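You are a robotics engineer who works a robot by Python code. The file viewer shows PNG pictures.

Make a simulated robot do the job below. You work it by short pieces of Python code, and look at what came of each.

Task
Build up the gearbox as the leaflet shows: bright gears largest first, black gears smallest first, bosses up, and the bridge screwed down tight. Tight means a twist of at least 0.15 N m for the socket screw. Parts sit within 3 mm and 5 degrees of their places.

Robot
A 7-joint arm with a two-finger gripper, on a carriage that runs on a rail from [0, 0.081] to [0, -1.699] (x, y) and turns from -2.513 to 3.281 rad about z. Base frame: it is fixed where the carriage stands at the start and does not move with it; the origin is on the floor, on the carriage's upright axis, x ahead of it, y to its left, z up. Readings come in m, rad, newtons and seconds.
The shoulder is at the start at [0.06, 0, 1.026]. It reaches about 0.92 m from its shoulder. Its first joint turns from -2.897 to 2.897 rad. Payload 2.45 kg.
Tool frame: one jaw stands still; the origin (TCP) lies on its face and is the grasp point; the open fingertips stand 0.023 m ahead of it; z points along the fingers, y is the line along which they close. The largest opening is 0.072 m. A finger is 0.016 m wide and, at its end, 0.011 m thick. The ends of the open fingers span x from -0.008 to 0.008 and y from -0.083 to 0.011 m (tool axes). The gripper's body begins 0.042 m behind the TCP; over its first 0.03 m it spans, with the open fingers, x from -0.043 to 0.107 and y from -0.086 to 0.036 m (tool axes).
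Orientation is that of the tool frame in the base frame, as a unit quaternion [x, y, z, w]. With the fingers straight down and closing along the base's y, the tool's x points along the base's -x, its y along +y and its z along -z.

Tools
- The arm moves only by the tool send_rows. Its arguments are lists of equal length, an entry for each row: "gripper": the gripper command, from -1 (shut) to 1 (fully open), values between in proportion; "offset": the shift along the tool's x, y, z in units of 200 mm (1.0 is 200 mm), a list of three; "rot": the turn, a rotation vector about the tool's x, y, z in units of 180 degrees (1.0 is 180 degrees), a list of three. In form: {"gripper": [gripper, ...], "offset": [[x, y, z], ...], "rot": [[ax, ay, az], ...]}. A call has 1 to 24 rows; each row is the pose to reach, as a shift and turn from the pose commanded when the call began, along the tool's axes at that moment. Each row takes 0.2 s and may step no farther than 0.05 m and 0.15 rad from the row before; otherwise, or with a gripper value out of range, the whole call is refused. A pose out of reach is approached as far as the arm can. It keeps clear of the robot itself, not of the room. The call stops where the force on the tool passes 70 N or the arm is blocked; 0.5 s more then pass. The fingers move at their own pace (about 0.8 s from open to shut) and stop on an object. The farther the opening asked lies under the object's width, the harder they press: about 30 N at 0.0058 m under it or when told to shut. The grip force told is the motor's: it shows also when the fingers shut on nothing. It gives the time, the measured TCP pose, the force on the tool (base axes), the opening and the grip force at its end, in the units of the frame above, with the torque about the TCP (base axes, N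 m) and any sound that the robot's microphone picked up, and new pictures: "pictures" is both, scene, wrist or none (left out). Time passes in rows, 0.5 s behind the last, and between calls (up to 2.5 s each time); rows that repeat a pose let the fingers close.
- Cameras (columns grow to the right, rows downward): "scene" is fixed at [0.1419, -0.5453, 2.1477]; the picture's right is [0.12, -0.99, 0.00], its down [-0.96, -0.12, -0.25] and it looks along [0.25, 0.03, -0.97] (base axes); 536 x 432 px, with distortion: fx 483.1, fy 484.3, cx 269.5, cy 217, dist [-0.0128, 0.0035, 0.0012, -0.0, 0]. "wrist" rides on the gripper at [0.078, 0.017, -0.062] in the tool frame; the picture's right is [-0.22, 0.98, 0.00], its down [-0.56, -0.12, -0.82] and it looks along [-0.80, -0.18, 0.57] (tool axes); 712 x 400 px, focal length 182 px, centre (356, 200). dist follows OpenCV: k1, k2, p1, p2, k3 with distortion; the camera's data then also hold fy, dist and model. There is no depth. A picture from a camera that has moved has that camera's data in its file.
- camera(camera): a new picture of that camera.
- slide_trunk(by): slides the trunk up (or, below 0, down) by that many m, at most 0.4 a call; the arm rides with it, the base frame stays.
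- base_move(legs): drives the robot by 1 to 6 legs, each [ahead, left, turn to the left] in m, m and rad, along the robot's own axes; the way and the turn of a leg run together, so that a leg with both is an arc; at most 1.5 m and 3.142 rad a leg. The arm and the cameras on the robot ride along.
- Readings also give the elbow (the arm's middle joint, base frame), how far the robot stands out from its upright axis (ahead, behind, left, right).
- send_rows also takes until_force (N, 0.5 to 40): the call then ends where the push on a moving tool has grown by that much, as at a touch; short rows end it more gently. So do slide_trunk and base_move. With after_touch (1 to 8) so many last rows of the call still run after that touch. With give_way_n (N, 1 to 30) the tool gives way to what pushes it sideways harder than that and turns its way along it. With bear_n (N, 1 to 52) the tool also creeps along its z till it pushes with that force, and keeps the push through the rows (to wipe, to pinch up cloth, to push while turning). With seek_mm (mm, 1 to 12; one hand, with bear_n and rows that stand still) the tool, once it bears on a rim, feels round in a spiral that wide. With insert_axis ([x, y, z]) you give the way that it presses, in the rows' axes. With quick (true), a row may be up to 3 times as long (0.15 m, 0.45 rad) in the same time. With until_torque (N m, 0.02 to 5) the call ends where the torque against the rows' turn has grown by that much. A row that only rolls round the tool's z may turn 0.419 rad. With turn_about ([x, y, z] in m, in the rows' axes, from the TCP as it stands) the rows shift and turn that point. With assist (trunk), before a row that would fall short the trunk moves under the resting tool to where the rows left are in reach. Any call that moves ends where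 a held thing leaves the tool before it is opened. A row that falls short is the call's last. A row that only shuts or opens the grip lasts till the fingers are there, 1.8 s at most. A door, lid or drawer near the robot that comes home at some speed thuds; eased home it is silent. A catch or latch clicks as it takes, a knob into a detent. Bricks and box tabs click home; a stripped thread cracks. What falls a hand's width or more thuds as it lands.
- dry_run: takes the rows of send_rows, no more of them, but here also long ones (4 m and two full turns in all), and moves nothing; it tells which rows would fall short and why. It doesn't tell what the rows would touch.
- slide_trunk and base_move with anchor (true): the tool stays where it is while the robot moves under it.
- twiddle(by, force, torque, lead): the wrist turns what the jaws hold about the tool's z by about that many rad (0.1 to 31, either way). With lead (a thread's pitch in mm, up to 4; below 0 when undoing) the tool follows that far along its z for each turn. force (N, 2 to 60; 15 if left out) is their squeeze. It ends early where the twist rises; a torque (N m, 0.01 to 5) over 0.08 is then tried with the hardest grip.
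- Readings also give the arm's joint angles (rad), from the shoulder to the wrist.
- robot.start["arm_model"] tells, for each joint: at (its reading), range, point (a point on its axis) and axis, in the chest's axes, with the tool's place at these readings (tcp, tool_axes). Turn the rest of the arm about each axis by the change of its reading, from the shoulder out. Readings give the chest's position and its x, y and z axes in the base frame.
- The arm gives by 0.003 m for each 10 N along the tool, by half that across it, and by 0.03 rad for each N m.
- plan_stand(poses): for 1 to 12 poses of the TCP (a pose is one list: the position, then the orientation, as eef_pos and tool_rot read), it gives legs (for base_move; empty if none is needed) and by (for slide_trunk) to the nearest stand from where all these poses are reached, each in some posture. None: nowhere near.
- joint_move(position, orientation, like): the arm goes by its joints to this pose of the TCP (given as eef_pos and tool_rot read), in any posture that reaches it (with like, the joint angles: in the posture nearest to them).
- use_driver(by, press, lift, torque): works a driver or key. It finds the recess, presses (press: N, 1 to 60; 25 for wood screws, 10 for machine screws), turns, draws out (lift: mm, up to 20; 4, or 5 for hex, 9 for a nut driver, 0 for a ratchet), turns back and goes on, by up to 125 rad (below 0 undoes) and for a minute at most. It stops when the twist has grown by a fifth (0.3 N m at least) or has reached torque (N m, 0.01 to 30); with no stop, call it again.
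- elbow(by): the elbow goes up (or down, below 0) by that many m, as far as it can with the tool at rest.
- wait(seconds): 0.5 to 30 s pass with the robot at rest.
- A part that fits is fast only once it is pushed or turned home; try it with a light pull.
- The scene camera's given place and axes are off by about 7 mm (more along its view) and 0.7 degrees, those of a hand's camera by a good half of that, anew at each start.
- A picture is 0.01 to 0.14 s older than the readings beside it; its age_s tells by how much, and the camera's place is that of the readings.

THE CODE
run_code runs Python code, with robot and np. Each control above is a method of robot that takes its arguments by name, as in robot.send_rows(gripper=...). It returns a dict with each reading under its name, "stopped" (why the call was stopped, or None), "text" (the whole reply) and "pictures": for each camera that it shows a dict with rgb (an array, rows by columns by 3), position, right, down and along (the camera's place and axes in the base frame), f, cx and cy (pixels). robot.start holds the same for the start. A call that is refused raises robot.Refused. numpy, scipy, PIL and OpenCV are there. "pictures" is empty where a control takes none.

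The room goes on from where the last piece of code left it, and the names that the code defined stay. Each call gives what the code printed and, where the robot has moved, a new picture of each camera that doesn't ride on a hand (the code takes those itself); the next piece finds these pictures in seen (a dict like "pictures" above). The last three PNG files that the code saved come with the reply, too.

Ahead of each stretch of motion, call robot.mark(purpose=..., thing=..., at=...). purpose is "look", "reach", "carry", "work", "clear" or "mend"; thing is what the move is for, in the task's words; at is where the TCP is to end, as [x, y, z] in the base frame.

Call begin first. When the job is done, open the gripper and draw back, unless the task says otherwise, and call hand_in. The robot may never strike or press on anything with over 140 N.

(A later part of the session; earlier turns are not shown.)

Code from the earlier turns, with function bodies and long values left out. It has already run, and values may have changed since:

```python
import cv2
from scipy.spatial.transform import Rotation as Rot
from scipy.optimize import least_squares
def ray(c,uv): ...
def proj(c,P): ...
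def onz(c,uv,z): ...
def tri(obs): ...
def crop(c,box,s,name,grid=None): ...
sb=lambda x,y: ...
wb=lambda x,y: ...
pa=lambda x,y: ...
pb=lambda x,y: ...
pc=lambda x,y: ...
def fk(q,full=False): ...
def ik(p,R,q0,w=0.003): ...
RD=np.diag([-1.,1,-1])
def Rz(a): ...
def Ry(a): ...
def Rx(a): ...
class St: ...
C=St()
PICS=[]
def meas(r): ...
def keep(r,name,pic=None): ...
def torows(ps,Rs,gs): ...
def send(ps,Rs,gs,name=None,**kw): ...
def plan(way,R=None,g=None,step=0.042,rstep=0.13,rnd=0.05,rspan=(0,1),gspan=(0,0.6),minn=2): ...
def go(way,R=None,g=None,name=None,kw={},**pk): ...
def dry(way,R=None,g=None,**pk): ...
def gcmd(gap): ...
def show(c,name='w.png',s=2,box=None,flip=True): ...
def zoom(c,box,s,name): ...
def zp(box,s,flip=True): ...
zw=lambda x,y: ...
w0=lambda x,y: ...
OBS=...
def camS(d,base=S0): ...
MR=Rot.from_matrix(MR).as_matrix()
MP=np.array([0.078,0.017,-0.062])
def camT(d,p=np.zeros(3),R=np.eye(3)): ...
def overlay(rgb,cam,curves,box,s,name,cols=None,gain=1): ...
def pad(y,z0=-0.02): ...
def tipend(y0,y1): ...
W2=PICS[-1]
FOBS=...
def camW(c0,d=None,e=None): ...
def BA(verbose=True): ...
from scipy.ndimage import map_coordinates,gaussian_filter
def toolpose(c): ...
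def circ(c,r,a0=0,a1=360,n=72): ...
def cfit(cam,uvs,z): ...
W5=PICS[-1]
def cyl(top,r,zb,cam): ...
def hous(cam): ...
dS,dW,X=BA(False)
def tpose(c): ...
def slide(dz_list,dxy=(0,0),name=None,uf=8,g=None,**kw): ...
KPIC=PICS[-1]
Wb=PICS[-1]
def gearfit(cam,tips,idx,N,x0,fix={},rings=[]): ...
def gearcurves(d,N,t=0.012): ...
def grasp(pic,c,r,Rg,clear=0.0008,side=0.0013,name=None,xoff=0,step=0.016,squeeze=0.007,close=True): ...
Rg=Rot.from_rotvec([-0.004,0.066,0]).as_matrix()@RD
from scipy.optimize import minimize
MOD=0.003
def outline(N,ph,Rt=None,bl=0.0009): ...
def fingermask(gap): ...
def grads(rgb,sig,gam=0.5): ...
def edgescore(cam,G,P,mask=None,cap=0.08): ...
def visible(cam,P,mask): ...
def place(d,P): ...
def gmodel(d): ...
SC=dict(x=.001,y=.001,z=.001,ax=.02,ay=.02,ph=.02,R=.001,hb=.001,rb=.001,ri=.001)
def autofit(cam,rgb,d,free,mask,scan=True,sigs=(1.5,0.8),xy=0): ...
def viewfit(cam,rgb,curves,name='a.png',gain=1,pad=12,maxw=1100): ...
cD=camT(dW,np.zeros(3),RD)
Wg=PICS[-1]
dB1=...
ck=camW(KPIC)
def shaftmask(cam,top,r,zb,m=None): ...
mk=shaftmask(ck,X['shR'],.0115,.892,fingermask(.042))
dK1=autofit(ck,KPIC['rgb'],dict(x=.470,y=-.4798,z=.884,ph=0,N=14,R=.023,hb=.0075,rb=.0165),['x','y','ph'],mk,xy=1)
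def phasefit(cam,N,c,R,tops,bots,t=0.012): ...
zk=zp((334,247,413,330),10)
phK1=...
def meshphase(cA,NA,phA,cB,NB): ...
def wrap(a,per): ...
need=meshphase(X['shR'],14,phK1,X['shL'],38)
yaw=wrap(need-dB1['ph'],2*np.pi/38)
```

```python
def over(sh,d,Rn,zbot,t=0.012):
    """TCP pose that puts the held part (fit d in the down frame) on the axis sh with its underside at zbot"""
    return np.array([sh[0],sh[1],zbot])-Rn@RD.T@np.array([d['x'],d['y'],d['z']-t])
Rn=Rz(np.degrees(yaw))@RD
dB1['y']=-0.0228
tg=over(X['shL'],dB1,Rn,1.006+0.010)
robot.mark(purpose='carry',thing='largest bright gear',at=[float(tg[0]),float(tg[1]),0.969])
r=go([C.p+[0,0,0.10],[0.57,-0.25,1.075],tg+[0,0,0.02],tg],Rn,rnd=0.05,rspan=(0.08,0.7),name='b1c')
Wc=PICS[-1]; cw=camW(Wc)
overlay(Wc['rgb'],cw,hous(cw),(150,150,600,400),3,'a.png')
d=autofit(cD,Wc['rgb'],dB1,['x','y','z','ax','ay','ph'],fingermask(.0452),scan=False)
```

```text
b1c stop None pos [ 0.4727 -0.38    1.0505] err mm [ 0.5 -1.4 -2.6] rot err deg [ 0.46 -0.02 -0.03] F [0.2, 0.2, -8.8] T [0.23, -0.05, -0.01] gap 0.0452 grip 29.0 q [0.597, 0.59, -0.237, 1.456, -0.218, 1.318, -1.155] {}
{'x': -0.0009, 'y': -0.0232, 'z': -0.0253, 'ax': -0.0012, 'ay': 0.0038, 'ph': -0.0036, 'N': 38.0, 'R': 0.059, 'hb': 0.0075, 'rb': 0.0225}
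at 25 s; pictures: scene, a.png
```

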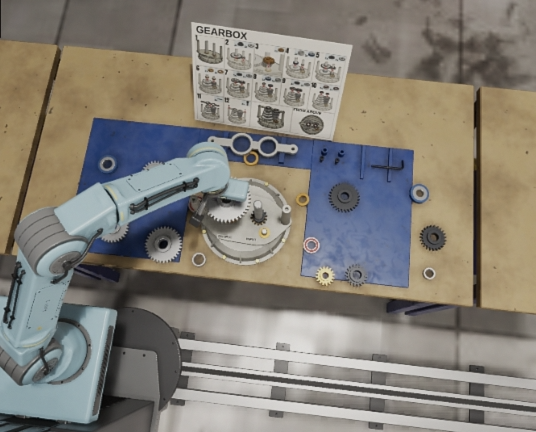

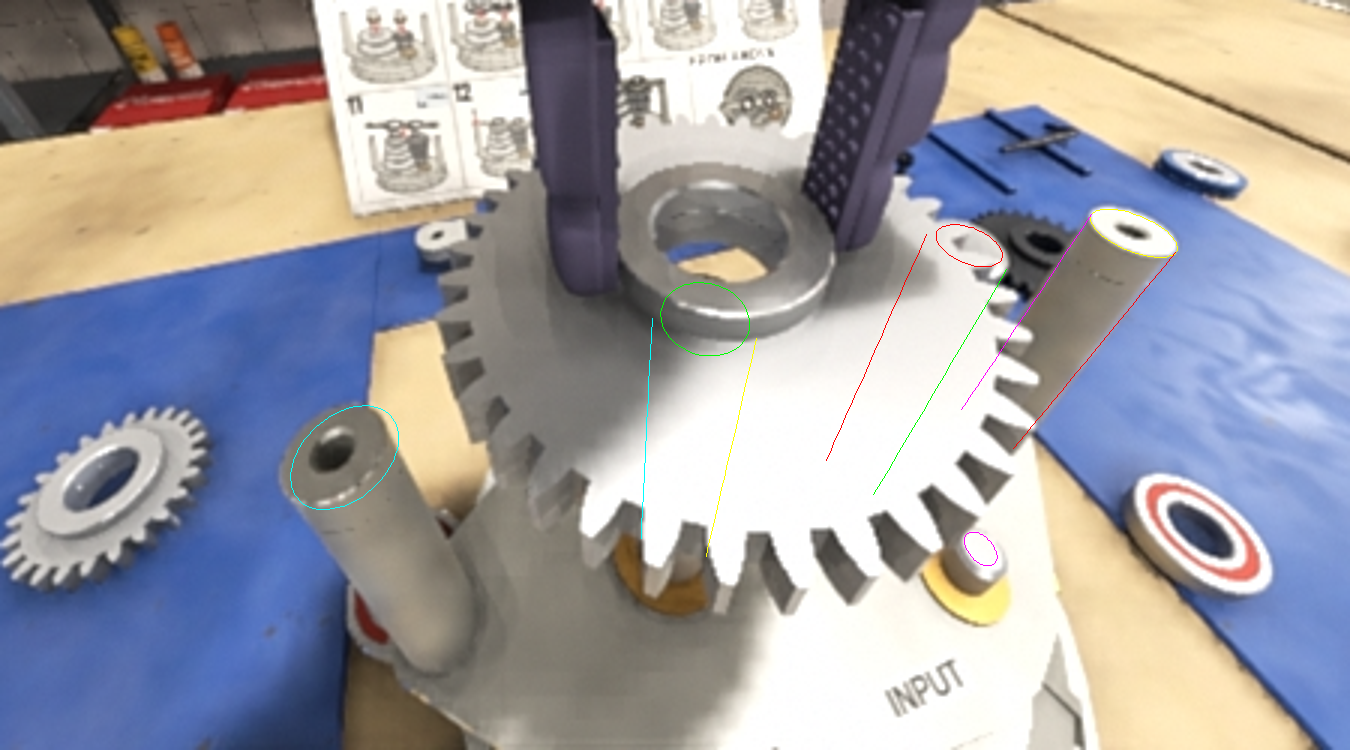

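```python
def addobs(z,**kw):
    i=len(PICS)-1
    for k,p in kw.items(): OBS.setdefault(k,[]).append((i,z(*p)))
addobs(zp((150,150,600,400),3),postL=(332,448),postR=(1132,231),pin=(980,551),redR=(1198,531),matL_in=(373,332),brL=(438,237),blueR=(1201,167),K4=(1045,242),matR_fr=(1036,104))
OBS['B4']=[('S',pc(592,660))]; addobs(zp((150,150,600,400),3),B4=(102,476))
OBS.pop('B1')
dS,dW,X=BA(False); cD=camT(dW,np.zeros(3),RD)
def offs(pic,sh,d,t=0.012):
    p,R=tpose(pic); c=p+R@RD.T@np.array([d['x'],d['y'],d['z']-t]); print('part underside',c,'shaft',sh,'shift mm',np.round((sh-c)*1e3,1),'e',pic.get('e')); return sh-c
d=autofit(cD,Wc['rgb'],d,['x','y','z','ax','ay','ph'],fingermask(.0452),scan=False)
o=offs(Wc,X['shL'],d); print({k:X[k] for k in ['shR','shL','postL','postR','pin']})
for k in ['postL','postR','shL','shR']: print(k,[(i,np.round(proj(camS(dS) if i=='S' else camW(PICS[i]),X[k])[0]-uv,1).tolist()) for i,uv in OBS[k]])
```

```text
scene [-0.0011 -0.0038  0.0081  0.002   0.0013 -0.0112] wrist [ 0.0003 -0.0013  0.0003 -0.001  -0.     -0.0105  0.0007] [0.0009 0.0006 0.0011 0.0022 0.0017 0.0021] rms 0.7728970874785195
{'x': -0.0007, 'y': -0.0233, 'z': -0.0254, 'ax': -0.0003, 'ay': 0.0034, 'ph': -0.0031, 'N': 38.0, 'R': 0.059, 'hb': 0.0075, 'rb': 0.0225}
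part underside [ 0.4701 -0.4029  1.0137] shaft [ 0.4698 -0.4011  1.0055] shift mm [-0.3  1.8 -8.2] e [-0.0001 -0.0005 -0.0003  0.0003 -0.0001  0.0004]
{'shR': array([ 0.471 , -0.4797,  1.0055]), 'shL': array([ 0.4698, -0.4011,  1.0055]), 'postL': array([ 0.4719, -0.3146,  0.9886]), 'postR': array([ 0.471 , -0.5518,  0.9901]), 'pin': array([ 0.4317, -0.4989,  0.8903])}
postL [('S', [-0.6, -0.5]), (0, [0.8, -0.2]), (1, [-0.2, -0.1]), (5, [0.2, 2.0]), (11, [-0.4, -0.5])]
postR [('S', [0.1, 0.2]), (0, [0.4, -0.1]), (1, [-0.0, -0.1]), (6, [-0.0, 0.1]), (11, [0.0, -0.0])]
shL [('S', [-0.1, 0.2]), (1, [0.6, -0.1]), (5, [-0.0, -0.1]), (6, [-0.1, 0.2])]
shR [('S', [0.1, -0.1]), (1, [0.3, 0.0]), (5, [-0.1, -0.0])]
at 25 s; pictures: none, as the robot has not moved
```

```python
def camT(d,p=np.zeros(3),R=np.eye(3)):
    M=R@Rot.from_rotvec(d[3:6]).as_matrix()@MR
    c=dict(position=p+R@(MP+d[:3]),right=M[:,0],down=M[:,1],along=M[:,2],f=181.6,cx=356.,cy=200.)
    if len(d)>6: c.update(f=181.6*(1+d[6]),cx=356+d[7]*100,cy=200+d[8]*100,dist=np.array([d[9],0,0,0,0]))
    return c
from scipy.sparse import lil_matrix
def BA(verbose=False,sI=(0.01,0.01,0.01,0.002)):
    names=list(OBS); used=sorted({i for k in names for i,_ in OBS[k] if i!='S'}); n=len(used); B=18
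    X0=np.array([tri([((camS(dS) if i=='S' else camW(PICS[i])),uv) for i,uv in OBS[k]])[0] for k in names])
    by={i:[(j,uv) for j,k in enumerate(names) for ii,uv in OBS[k] if ii==i] for i in ['S']+used}
    by={i:(np.array([a for a,b in v]),np.array([b for a,b in v])) for i,v in by.items()}
    def f(x):
        cs={'S':camS(x[:6])}; cs['S']['f']=483.1*(1+x[17]); cs['S']['fy']=484.3*(1+x[17])
        for j,i in enumerate(used): cs[i]=camW(PICS[i],x[6:16],x[B+6*j:B+6+6*j])
        X=x[B+6*n:].reshape(-1,3); r=[((proj(cs[i],X[by[i][0]])-by[i][1])/0.35).ravel() for i in by]
        ct=camT(x[6:16])
        r+=[(proj(ct,np.array(P)+[0,sg*x[16],0])[0]-uv)/0.7 for P,sg,uv in FOBS]
        return np.r_[np.concatenate(r),x[:3]/0.006,x[3:6]/0.008,x[6:9]/0.003,x[9:12]/0.005,x[12:16]/np.array(sI),(x[16]-0.0006)/0.0005,x[17]/0.001,(x[B:B+6*n].reshape(-1,6)/np.array([.0006]*3+[.0015]*3)).ravel()]
    s=least_squares(f,np.r_[np.zeros(B+6*n),X0.ravel()],loss='soft_l1',x_scale=0.001)
    cov=np.linalg.inv(s.jac.T@s.jac); sd=np.sqrt(np.diag(cov))
    print('scene',s.x[:6],s.x[17],'wrist',s.x[6:17],sd[6:16],'rms',np.sqrt(np.mean(s.fun**2)),'cost',s.cost)
    X=dict(zip(names,s.x[B+6*n:].reshape(-1,3)))
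    for j,i in enumerate(used): PICS[i]['e']=s.x[B+6*j:B+6+6*j]
    if verbose:
      for j,k in enumerate(names): print(k,X[k],[(i,np.round(proj(camS(s.x[:6]) if i=='S' else camW(PICS[i],s.x[6:16]),X[k])[0]-uv,1).tolist()) for i,uv in OBS[k]])
    return s.x[:6],s.x[6:16],X
_=BA(sI=(1e-5,)*4)
dS,dW,X=BA(True)
overlay(W5['rgb'],camW(W5),[X['postL'][None],circ(X['postL'],.011)],(55,295,135,355),10,'a.png')
overlay(Wc['rgb'],camW(Wc),[X['postL'][None],circ(X['postL'],.011)],(230,270,300,330),10,'b.png')
```

```text
scene [-0.0009 -0.0032  0.0077  0.0014  0.0014 -0.0109] -0.00014557726148390384 wrist [ 0.0003 -0.0013  0.0003 -0.0008  0.0001 -0.0107 -0.     -0.     -0.      0.      0.0007] [0.0009 0.0007 0.0011 0.0025 0.002  0.0027 0.     0.     0.     0.    ] rms 0.72001510593189 cost 46.02130427788204
scene [-0.0011 -0.003   0.0083  0.0015  0.0014 -0.0118] -0.00015261448309266765 wrist [ 0.0001 -0.0014  0.0006  0.0004  0.0014 -0.0088 -0.0025 -0.0058 -0.0036  0.0005  0.0007] [0.001  0.0007 0.0011 0.0028 0.0031 0.0032 0.0038 0.0053 0.0061 0.0012] rms 0.7079484711439861 cost 45.04556987709474
matL_nl [0.3338 0.059  0.8171] [('S', [-0.1, 0.0]), (0, [-0.1, 0.0])]
matL_nr [ 0.3334 -0.2697  0.8196] [('S', [-0.2, -0.0]), (0, [-0.2, -0.0])]
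matR_nl [ 0.3321 -0.6102  0.8246] [('S', [0.0, 0.3]), (0, [-0.2, 0.6]), (1, [0.1, 0.1]), (2, [0.0, -0.1])]
matR_nr [ 0.333  -0.9071  0.8235] [('S', [-0.3, -0.1]), (0, [-0.1, -0.2]), (1, [-0.1, -0.1]), (5, [-0.0, 0.1])]
matR_fr [ 0.7376 -0.9075  0.825 ] [('S', [-0.1, 0.1]), (0, [-0.1, 0.1]), (1, [-0.1, -0.1]), (5, [-0.3, 0.3]), (6, [0.2, 0.3]), (11, [0.2, -0.4])]
matL_in [ 0.6452 -0.2702  0.822 ] [('S', [0.0, 0.0]), (1, [-0.3, 0.1]), (5, [-0.2, -0.2]), (6, [0.3, 0.1]), (11, [0.1, 0.0])]
pinion [ 0.3374 -0.6775  0.8433] [('S', [0.4, 0.3]), (1, [0.3, -0.1]), (2, [-0.0, 0.1])]
redR [ 0.4182 -0.6318  0.835 ] [('S', [0.0, 0.2]), (0, [0.1, -0.3]), (1, [-0.0, -0.2]), (5, [0.2, 0.3]), (11, [-0.2, 0.0])]
steelR [ 0.3764 -0.9608  0.8347] [('S', [0.1, -0.1]), (1, [0.1, 0.1]), (2, [0.0, -0.0]), (5, [-0.1, -0.1])]
K4 [ 0.5689 -0.7121  0.8463] [('S', [-0.2, -0.3]), (1, [-0.0, 0.1]), (5, [-0.4, -0.7]), (11, [0.1, 0.1])]
postL [ 0.4719 -0.3149  0.9887] [('S', [-0.4, -0.4]), (0, [0.6, -0.2]), (1, [-0.2, -0.1]), (5, [0.2, 1.7]), (11, [-0.3, -0.4])]
postR [ 0.4707 -0.5516  0.9905] [('S', [0.0, 0.2]), (0, [0.3, -0.1]), (1, [-0.0, -0.1]), (6, [-0.0, 0.1]), (11, [0.0, 0.0])]
shL [ 0.4698 -0.4011  1.0056] [('S', [-0.1, 0.2]), (1, [0.6, -0.1]), (5, [-0.1, -0.1]), (6, [-0.1, 0.2])]
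shR [ 0.4709 -0.4795  1.0058] [('S', [0.1, -0.1]), (1, [0.3, 0.0]), (5, [-0.1, -0.0])]
pin [ 0.4314 -0.4988  0.8906] [('S', [0.1, -0.3]), (1, [-0.0, 0.6]), (2, [-0.0, -0.1]), (5, [0.2, -0.2]), (6, [-0.3, -0.4]), (11, [0.2, 0.6])]
bolt2 [ 0.359  -0.3933  0.8296] [('S', [0.0, -0.0]), (0, [-0.2, -0.1]), (1, [0.0, 0.6]), (2, [0.0, -0.1])]
bolt3 [ 0.3589 -0.4868  0.8299] [('S', [0.1, -0.1]), (0, [0.3, 0.1]), (1, [-0.3, 0.0]), (2, [0.1, -0.1])]
bolt4 [ 0.4245 -0.5531  0.8311] [('S', [0.2, -0.0]), (0, [-0.1, 0.7]), (1, [-0.1, 0.1]), (2, [-0.0, 0.0]), (5, [-0.1, -0.0]), (6, [0.4, -0.2])]
lab1 [ 0.4047 -0.37    0.8667] [(1, [0.1, -0.2]), (2, [-0.1, 0.1])]
lab2 [ 0.4129 -0.4154  0.8683] [(1, [0.1, -0.2]), (2, [-0.1, 0.1])]
lab3 [ 0.405  -0.4489  0.8681] [(1, [-0.0, 0.0]), (2, [0.0, -0.0])]
lab4 [ 0.4128 -0.4818  0.8695] [(1, [0.1, -0.1]), (2, [-0.1, 0.0])]
K2 [ 0.3486 -0.7619  0.8446] [('S', [-0.1, 0.3]), (1, [-0.2, 0.1]), (2, [0.1, 0.0])]
brL [ 0.6918 -0.316   0.85  ] [('S', [0.0, 0.1]), (5, [0.1, -0.0]), (6, [-0.3, -0.4]), (11, [0.2, 0.7])]
brassL [ 0.6578 -0.4328  0.8306] [('S', [0.1, -0.0]), (5, [0.0, -0.1]), (6, [0.0, 0.0])]
blueR [ 0.6041 -0.9272  0.8359] [('S', [0.1, -0.1]), (5, [0.2, 0.2]), (11, [-0.2, -0.4])]
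brassR [ 0.5492 -0.5945  0.8308] [('S', [-0.0, -0.1]), (6, [-0.0, -0.0])]
B4 [ 0.5792 -0.1611  0.8433] [('S', [0.1, -0.1]), (11, [0.0, -0.0])]
at 25 s; pictures: a.png, b.png
```

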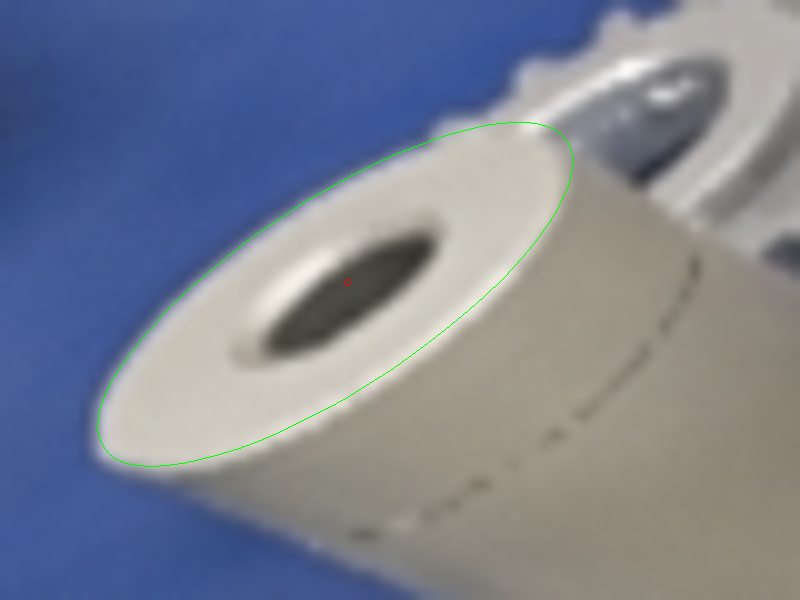

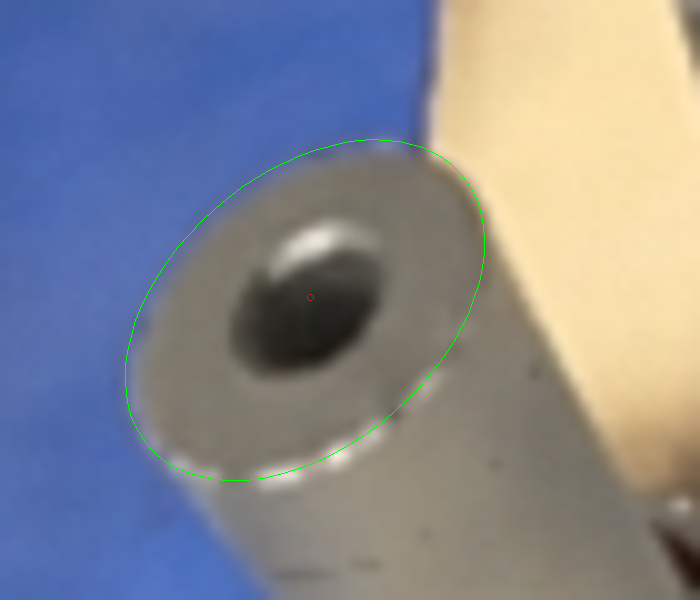

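```python
OBS['postL']=[o for o in OBS['postL'] if o[0] not in(5,11)]+[(5,zp((55,295,135,355),10)(345,288)),(11,zp((230,270,300,330),10)(306,299))]
dS,dW,X=BA(sI=(0.003,0.005,0.005,0.0005)); cD=camT(dW,np.zeros(3),RD)
print({k:X[k] for k in ['shR','shL','postL','postR','pin']})
d=autofit(cD,Wc['rgb'],d,['x','y','z','ax','ay','ph'],fingermask(.0452),scan=False)
SHL=(X['shL']+X['shR']+[0,0.078,0])/2; SHR=SHL-[0,0.078,0]
o=offs(Wc,SHL,d)
assert np.abs(o[:2]).max()<0.003
r=slide([0.003,0.006,0.009,0.012,0.017,0.025,0.04,0.055,0.068,0.076,0.082],dxy=o[:2]*0.9,name='b1d')
show(PICS[-1])
```

```text
scene [-0.0011 -0.0031  0.0076  0.0015  0.0013 -0.0112] -0.00014703726640000203 wrist [ 0.0002 -0.0013  0.0004  0.      0.0007 -0.0098 -0.001  -0.0033 -0.0015  0.      0.0007] [0.0009 0.0007 0.0011 0.0027 0.0025 0.003  0.0025 0.0044 0.0043 0.0005] rms 0.6349698800746265 cost 40.63247283726111
{'shR': array([ 0.4707, -0.4796,  1.0057]), 'shL': array([ 0.4696, -0.4011,  1.0056]), 'postL': array([ 0.4714, -0.315 ,  0.989 ]), 'postR': array([ 0.4708, -0.5516,  0.9904]), 'pin': array([ 0.4314, -0.4988,  0.8905])}
{'x': -0.0008, 'y': -0.0233, 'z': -0.0254, 'ax': -0.0002, 'ay': 0.0036, 'ph': -0.0022, 'N': 38.0, 'R': 0.059, 'hb': 0.0075, 'rb': 0.0225}
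part underside [ 0.4701 -0.4032  1.0136] shaft [ 0.4702 -0.4013  1.0057] shift mm [ 0.1  1.8 -7.9] e [-0.0001 -0.0008 -0.0004  0.0007 -0.0002  0.0006]
b1d stop None pos [ 0.4735 -0.3787  0.9709] err mm [ 1.2 -1.8 -0.2] rot err deg [ 0.34 -0.13  0.2 ] F [3.2, 0.2, -9.3] T [0.19, -0.05, 0.05] gap 0.0452 grip 29.6 q [0.607, 0.674, -0.213, 1.567, -0.117, 1.079, -1.096] {}
at 29 s; pictures: scene, w.png
```

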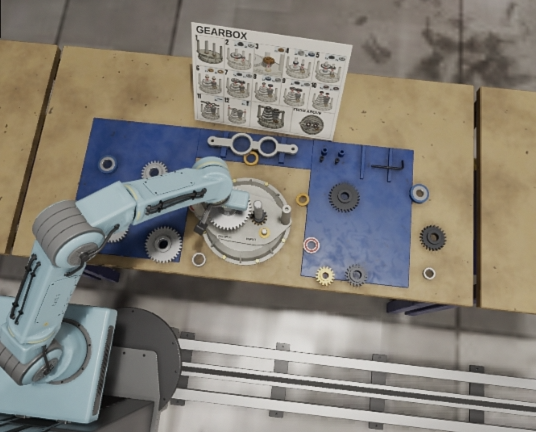

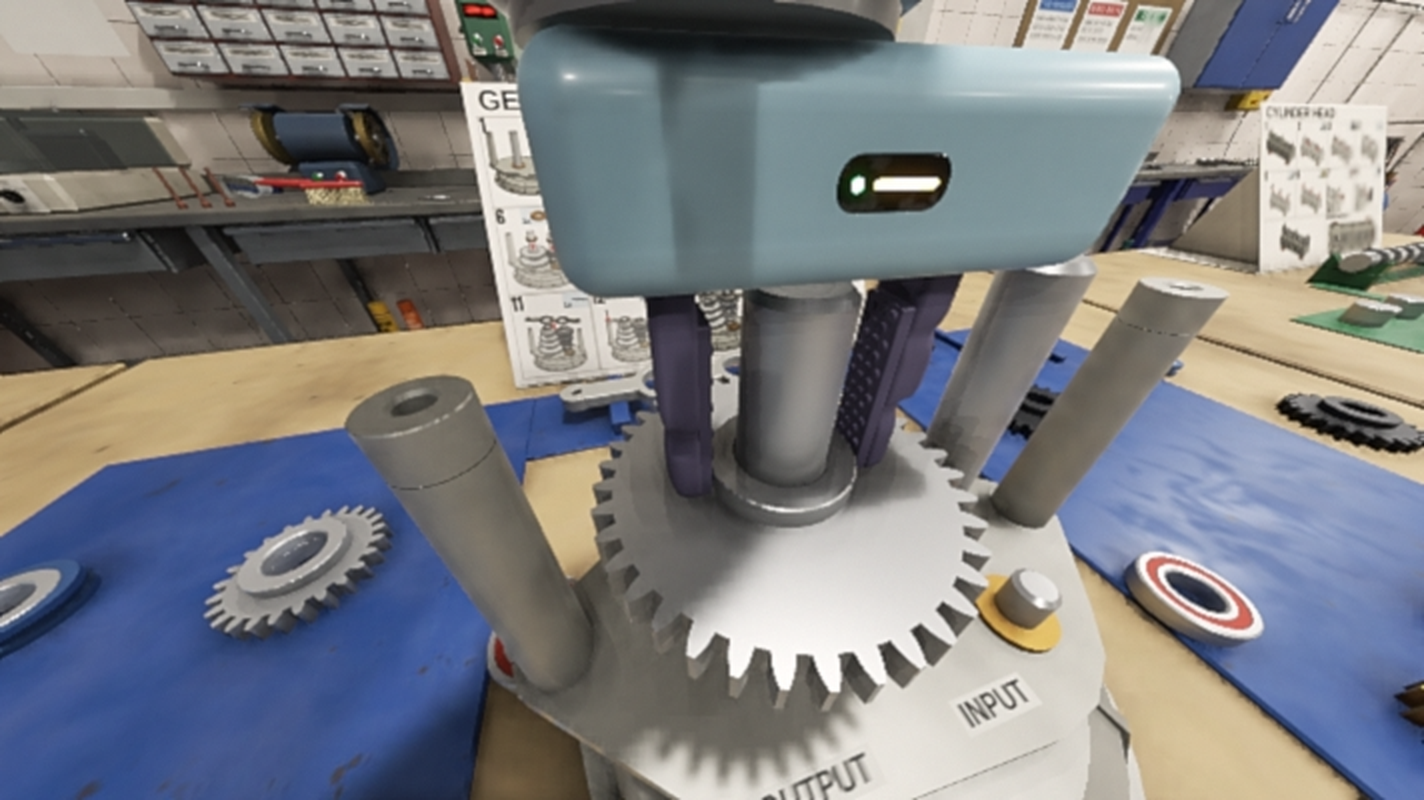

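```python
robot.mark(purpose='clear',thing='largest bright gear',at=[0.473,-0.375,1.05])
def release(gap,dz=0.0,dxy=(0,0),name=None,away=0.0015):
    p=C.p+[dxy[0],dxy[1],-dz]; y=C.R[:,1]
    ps=[p,p+y*away*0.5,p+y*away]; gs=[C.g,gcmd(gap),gcmd(gap)]
    if dz==0 and dxy==(0,0): ps,gs=ps[1:],gs[1:]
    r=send(ps,[C.R]*len(ps),gs,name)
    t=[l for l in r['text'].split('\n') if not any(l.startswith(k) for k in('time_s','eef_pos','tool_rot','contact_force','torque','finger_gap','grip_force','joint','elbow','trunk','robot x','stands','chest'))]
    print(t); return r
r=release(0.055,dz=0.003,dxy=(0.0006,0),name='b1e')
zoom(PICS[-1],(260,190,560,390),5,'a.png')
```

```text
b1e stop None pos [ 0.4723 -0.377   0.9683] err mm [-0.7 -1.6  0.2] rot err deg [ 0.  -0.   0.2] F [-0.1, 0.0, 0.1] T [-0.01, 0.0, 0.01] gap 0.055 grip 0.2 q [0.602, 0.675, -0.215, 1.574, -0.117, 1.065, -1.089] {}
[]
at 30 s; pictures: scene, a.png
```

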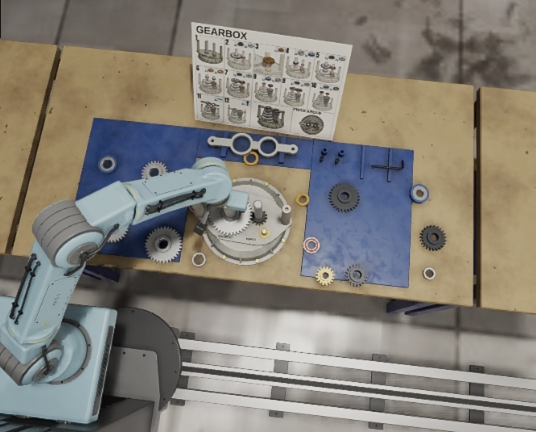

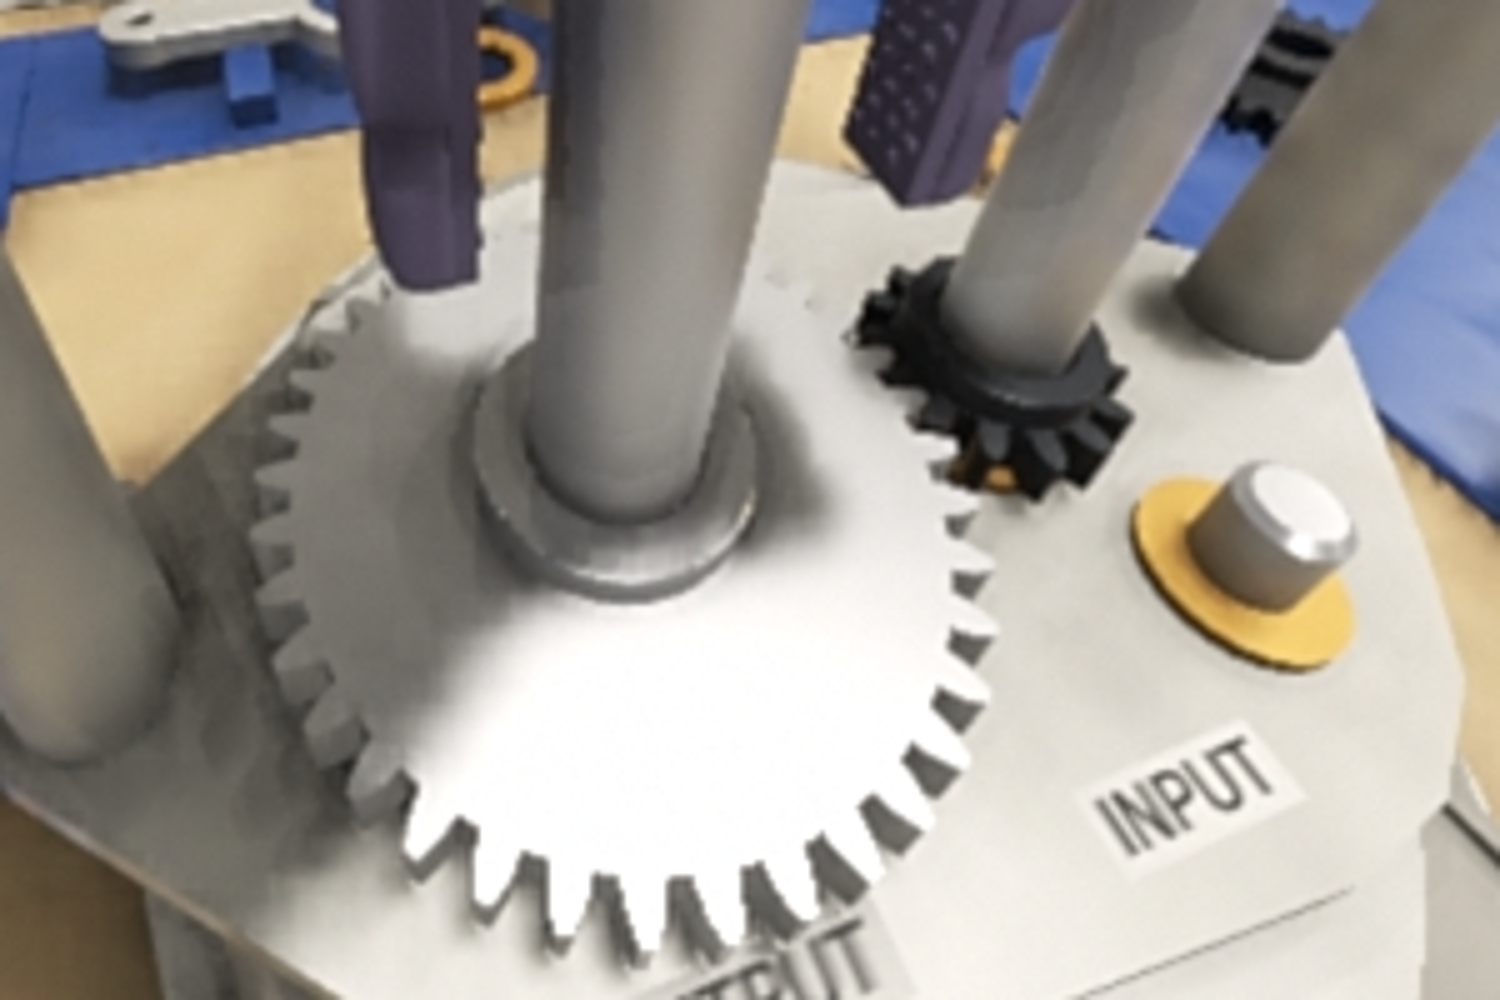

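```python
We=PICS[-1]; ze=zp((260,190,560,390),5)
addobs(ze,pin=(1297,504),lab3=(1123,876),lab4=(1247,718),matL_in=(8,194))
dS,dW,X=BA(sI=(0.003,0.005,0.005,0.0005)); cD=camT(dW,np.zeros(3),RD); print(X['pin'])
ce=camW(We)
mk=shaftmask(ce,SHL,.0135,.892,fingermask(.055))
d=autofit(ce,We['rgb'],dict(x=.470,y=-.4013,z=.884,ph=-0.078,N=38,R=.059,hb=.0075,rb=.0225),['x','y','z','ph'],mk,scan=False)
phK1b=phasefit(ce,14,[.4705,-.4795,.884],.023,[ze(*p) for p in[(1127,368),(1136,416),(1106,447),(1058,466),(996,460),(930,425),(897,266),(869,295)]],[])
c2=camW(W2)
dP=autofit(c2,W2['rgb'],dict(x=.3374,y=-.6775,z=.8365,ph=0,N=16,R=.026,hb=.0075,rb=.0145),['x','y','z','ph','rb'],fingermask(.0465),xy=1)
viewfit(c2,W2['rgb'],gmodel(dP))
```

```text
scene [-0.002  -0.0039  0.0079  0.0021  0.0007 -0.011 ] -0.0001668502575011195 wrist [ 0.0001 -0.0014  0.0004 -0.      0.0013 -0.0098 -0.001  -0.0033 -0.0021  0.      0.0007] [0.0009 0.0007 0.0011 0.0027 0.0025 0.0028 0.0025 0.0044 0.0044 0.0005] rms 0.6422684331010168 cost 44.10287381037051
[ 0.4313 -0.4988  0.8902]
{'x': 0.4706, 'y': -0.4004, 'z': 0.8848, 'ph': -0.0769, 'N': 38.0, 'R': 0.059, 'hb': 0.0075, 'rb': 0.0225}
xy [ 0.4713 -0.4789] ph 0.2017749208408067 R 0.023253594744547676 rms mm 0.46460100999609616
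{'x': 0.3366, 'y': -0.6733, 'z': 0.8385, 'ph': 0.2373, 'N': 16.0, 'R': 0.026, 'hb': 0.0075, 'rb': 0.0142}
a.png (485, 218, 595, 297) 10
at 30 s; pictures: a.png
```

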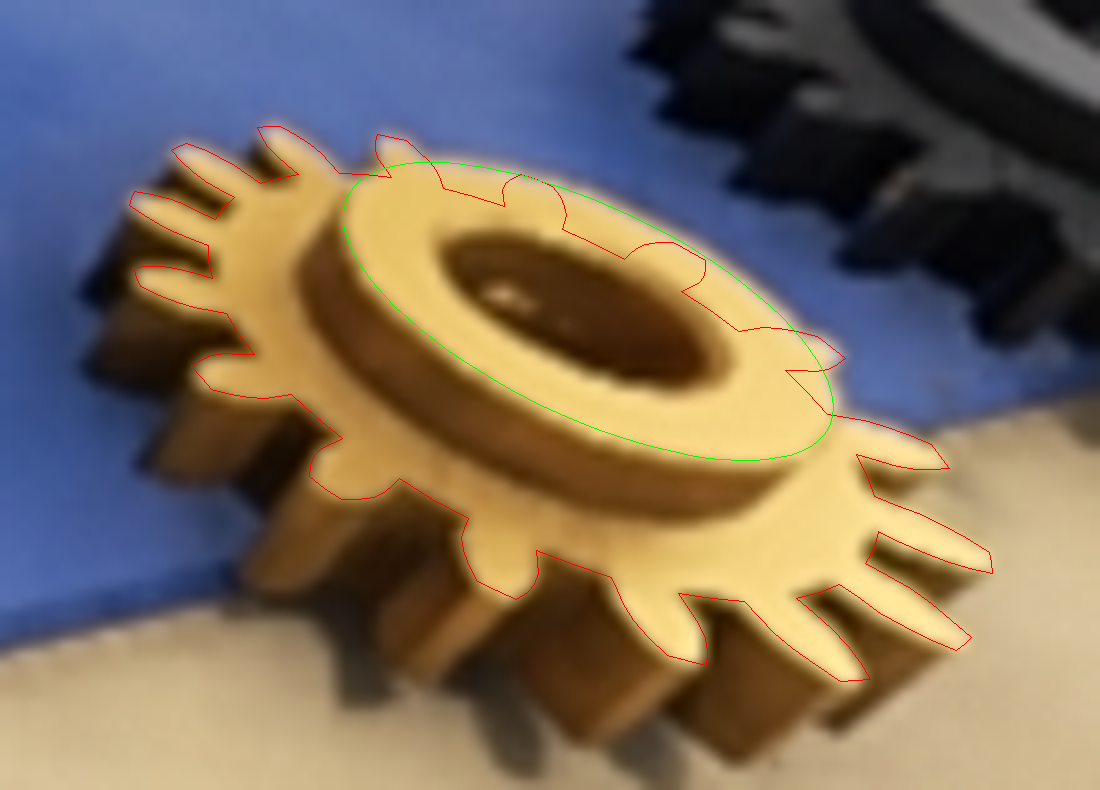

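```python
g1=gmodel(dict(x=.4713,y=-.4789,z=.8845,ph=phK1b,N=14,R=.023))[0]
overlay(We['rgb'],ce,[g1,gmodel(d)[0]],(410,225,500,305),12,'a.png',gain=2)
overlay(We['rgb'],ce,[],(410,225,500,305),12,'b.png',gain=2)
print(wrap(meshphase(SHR,14,phK1,SHL,38),2*np.pi/38),wrap(meshphase(SHR,14,phK1b,SHL,38),2*np.pi/38))
```

```text
0.07116037798855347 0.008335362153119044
at 30 s; pictures: a.png, b.png
```

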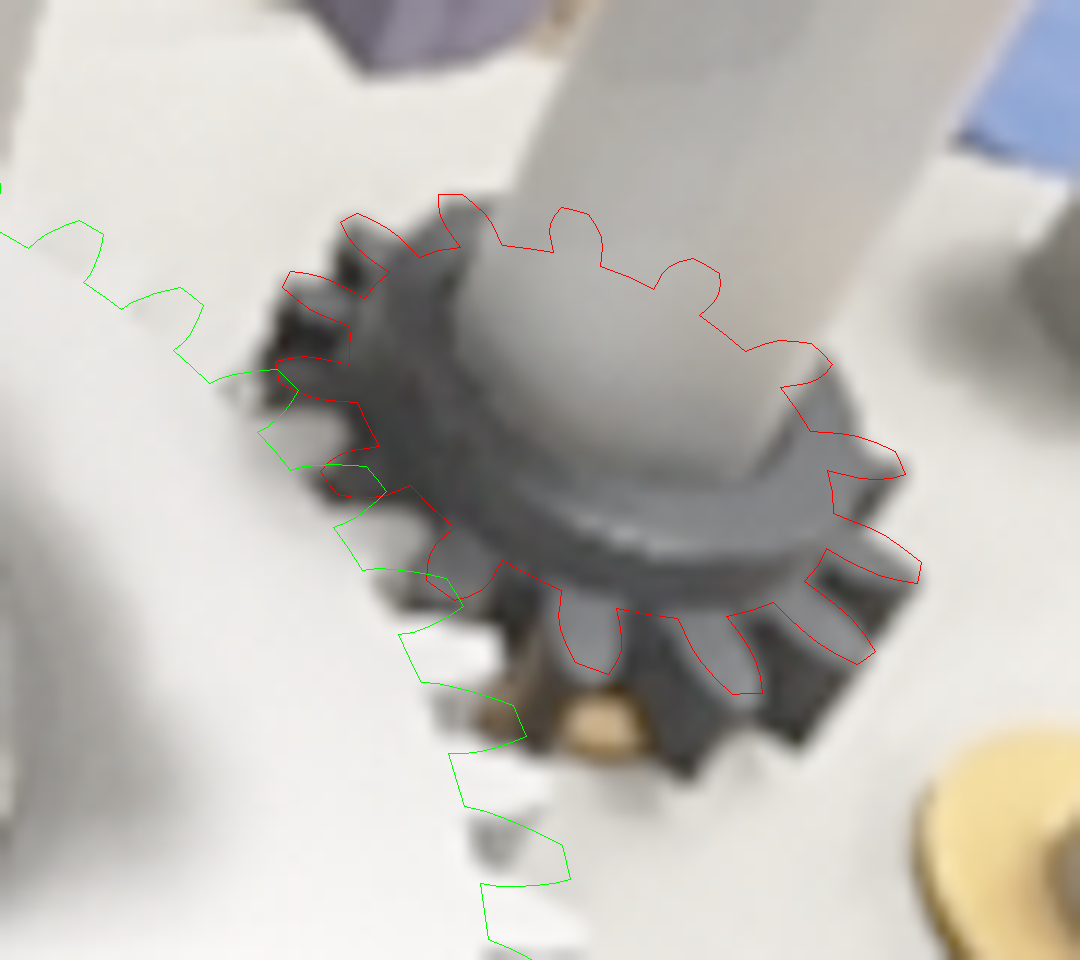

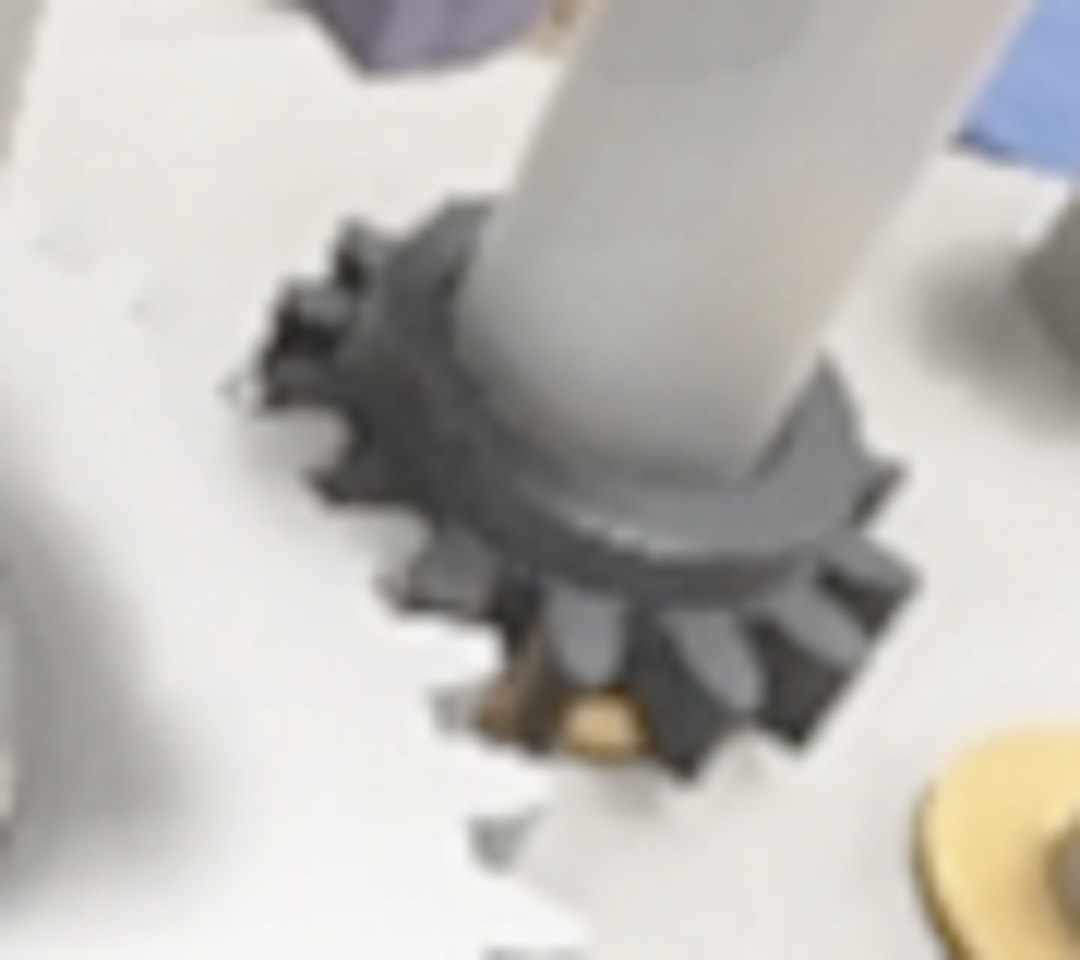

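```python
def snap(name):
    p=robot.camera(camera='wrist')['pictures']['wrist']; return keep(C.last,name,p)
def resnap(pic):
    pic['rgb']=robot.camera(camera='wrist')['pictures']['wrist']['rgb']; return pic['rgb']
old=We['rgb']; new=resnap(We); ce=camW(We)
for im in (old,new):
    d=autofit(ce,im,dict(x=.470,y=-.4013,z=.884,ph=0,N=38,R=.059,hb=.007,rb=.0225),['x','y','z','ph'],mk,scan=True)
overlay(new,ce,[g1]+gmodel(d),(300,220,500,390),6,'a.png',gain=1)
```

```text
{'x': 0.4707, 'y': -0.4004, 'z': 0.885, 'ph': 0.0043, 'N': 38.0, 'R': 0.059, 'hb': 0.007, 'rb': 0.0225}
{'x': 0.4707, 'y': -0.4004, 'z': 0.8849, 'ph': 0.004, 'N': 38.0, 'R': 0.059, 'hb': 0.007, 'rb': 0.0225}
at 30 s; pictures: a.png
```

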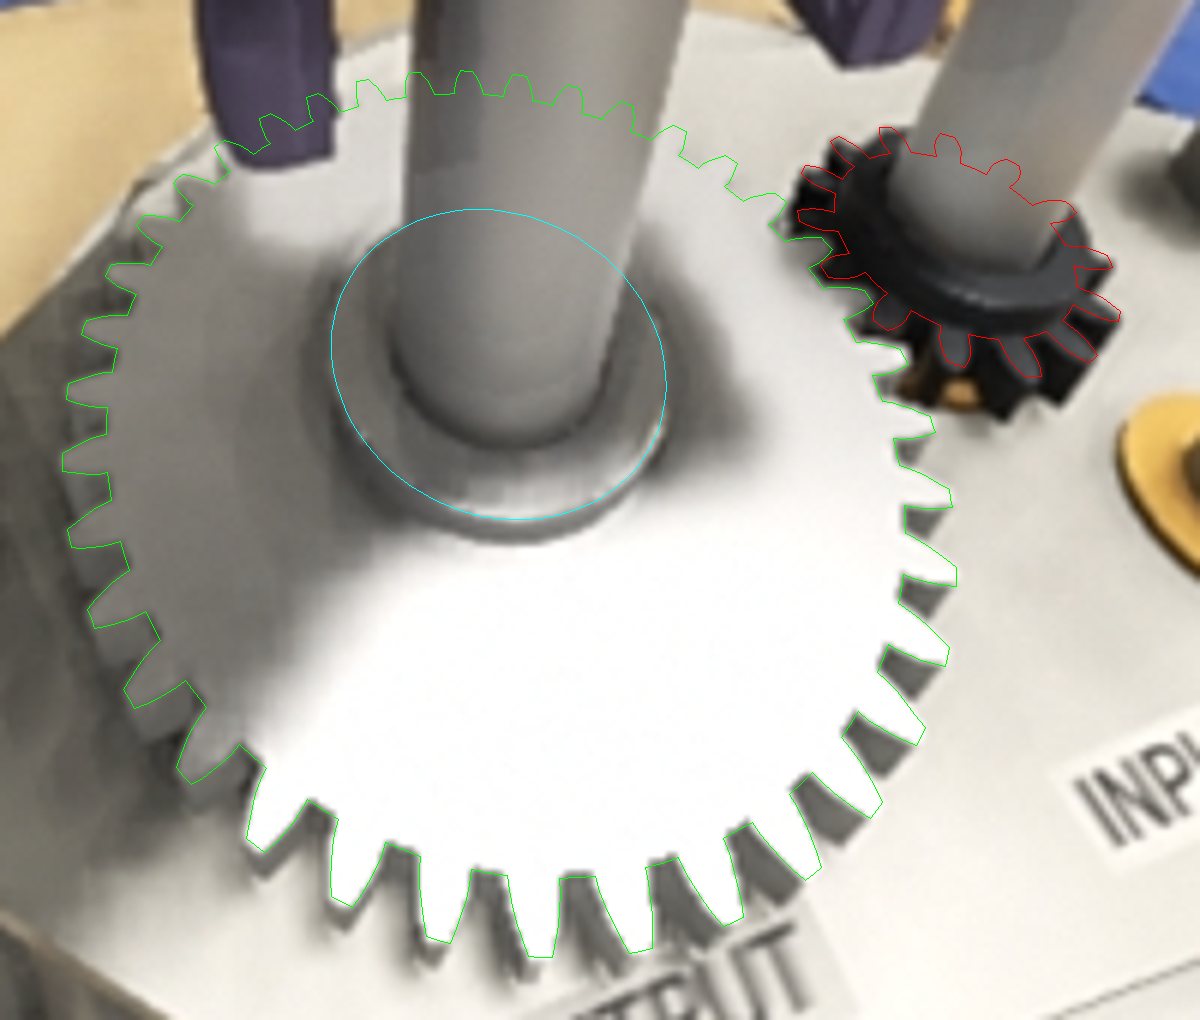

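```python
PIN=X['pin'].copy()
need=meshphase(SHR,14,0.205,PIN,16); dyaw=wrap(need-dP['ph'],2*np.pi/16); print(np.degrees(dyaw))
r=go([C.p+[0,0,0.078]],step=0.035)
def base(dy):
    r0=C.last; r=robot.base_move(legs=[[0,dy,0]]); C.last=r
    a=np.array(r['chest position'])-np.array(r0['chest position']); b=meas(r)[0]-meas(r0)[0]
    print('base moved',a,b,r['robot x, y, heading'],r['stopped'],r['chest axes'],r['tool_rot'],r0['tool_rot'])
    C.p=C.p+(a*2+b)/3; return r
robot.mark(purpose='reach',thing='brass pinion',at=[0.330,-0.660,0.862])
r=base(-0.28)
RP=Rz(-np.degrees(dyaw))@Ry(-20)@RD; print(RP)
def tcp_for(c,R,r,x=0.0,z=0.023): return np.array(c)-R@np.array([x,-r,z])
hv=tcp_for([0.337,-0.676,0.8365+0.0035],RP,0.0145+0.004,x=0.002)+[-0.004,0,0.04]
dry([hv+[0,0,0.06],hv],RP)
```

```text
-7.778815480772489
None stop None pos [ 0.4726 -0.376   1.0466] err mm [-0.4 -0.6  0.5] rot err deg [ 0.   -0.    0.32] F [0.2, -0.7, -0.3] T [-0.01, -0.01, 0.01] gap 0.055 grip 0.0 q [0.593, 0.585, -0.229, 1.478, -0.218, 1.29, -1.136] {}
base moved [ 0.     -0.279  -0.0008] [ 0.0018 -0.2765  0.    ] [0.0013, -0.2796, 0.01] None [[1.0, 0.0063, 0.0], [-0.0063, 1.0, -0.0002], [0.0, 0.0002, 1.0]] [0.034, 0.999, 0.0, 0.0] [0.036, 0.999, 0.0, 0.0]
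[[-0.931  -0.1353  0.3389]
 [-0.1272  0.9908  0.0463]
 [-0.342   0.     -0.9397]]
7 every row is in reach
at 33 s; pictures: scene
```

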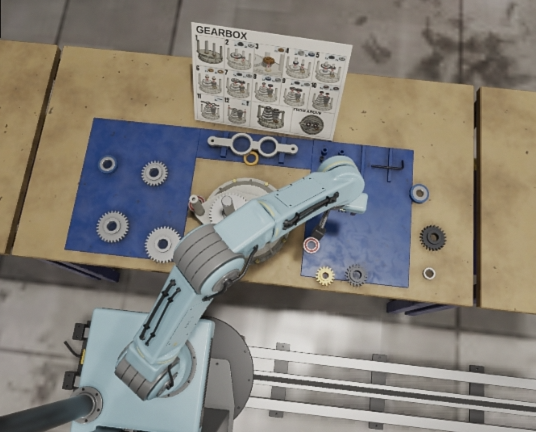

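```python
C.p=C.p+np.array([0.0018,-0.2765,0])-(np.array([0,-0.279,-0.0008])*2+[0.0018,-0.2765,0])/3
C.R=Rot.from_rotvec([0,0,0.0063+0.001]).as_matrix()@C.R
def base(dy):
    r0=C.last; r=robot.base_move(legs=[[0,dy,0]]); C.last=r
    A0,A1=np.array(r0['chest axes']).T,np.array(r['chest axes']).T; dR=Rot.from_matrix(A1@A0.T).as_matrix()
    pn=np.array(r['chest position'])+dR@(C.p-np.array(r0['chest position'])); pm=C.p+meas(r)[0]-meas(r0)[0]
    print('base moved',pn-C.p,pm-C.p,r['robot x, y, heading'],r['stopped'],r['chest position'])
    C.p=(pn+pm)/2; C.R=dR@C.R; return r
r=go([hv+[0.01,0,0.05],hv],RP,g=gcmd(0.042),rspan=(0,0.8),name='p1')
Wp=PICS[-1]; cp_=camW(Wp); show(Wp)
dP=autofit(cp_,Wp['rgb'],dict(x=.337,y=-.676,z=.8375,ph=0.237,N=16,R=.026,hb=.007,rb=.0143),['x','y','z','ph'],fingermask(.042),scan=True,xy=2)
viewfit(cp_,Wp['rgb'],gmodel(dP))
```

```text
p1 stop None pos [ 0.3251 -0.6602  0.9028] err mm [ 0.5 -1.7  0.5] rot err deg [0.11 0.04 0.16] F [0.0, -0.2, 0.5] T [-0.03, 0.0, 0.02] gap 0.0421 grip 0.0 q [1.223, 0.59, 0.168, 2.073, 0.461, 0.497, -1.878] {}
{'x': 0.3348, 'y': -0.6761, 'z': 0.8381, 'ph': 0.2377, 'N': 16.0, 'R': 0.026, 'hb': 0.007, 'rb': 0.0143}
a.png (334, 253, 433, 334) 10
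at 35 s; pictures: scene, w.png, a.png
```

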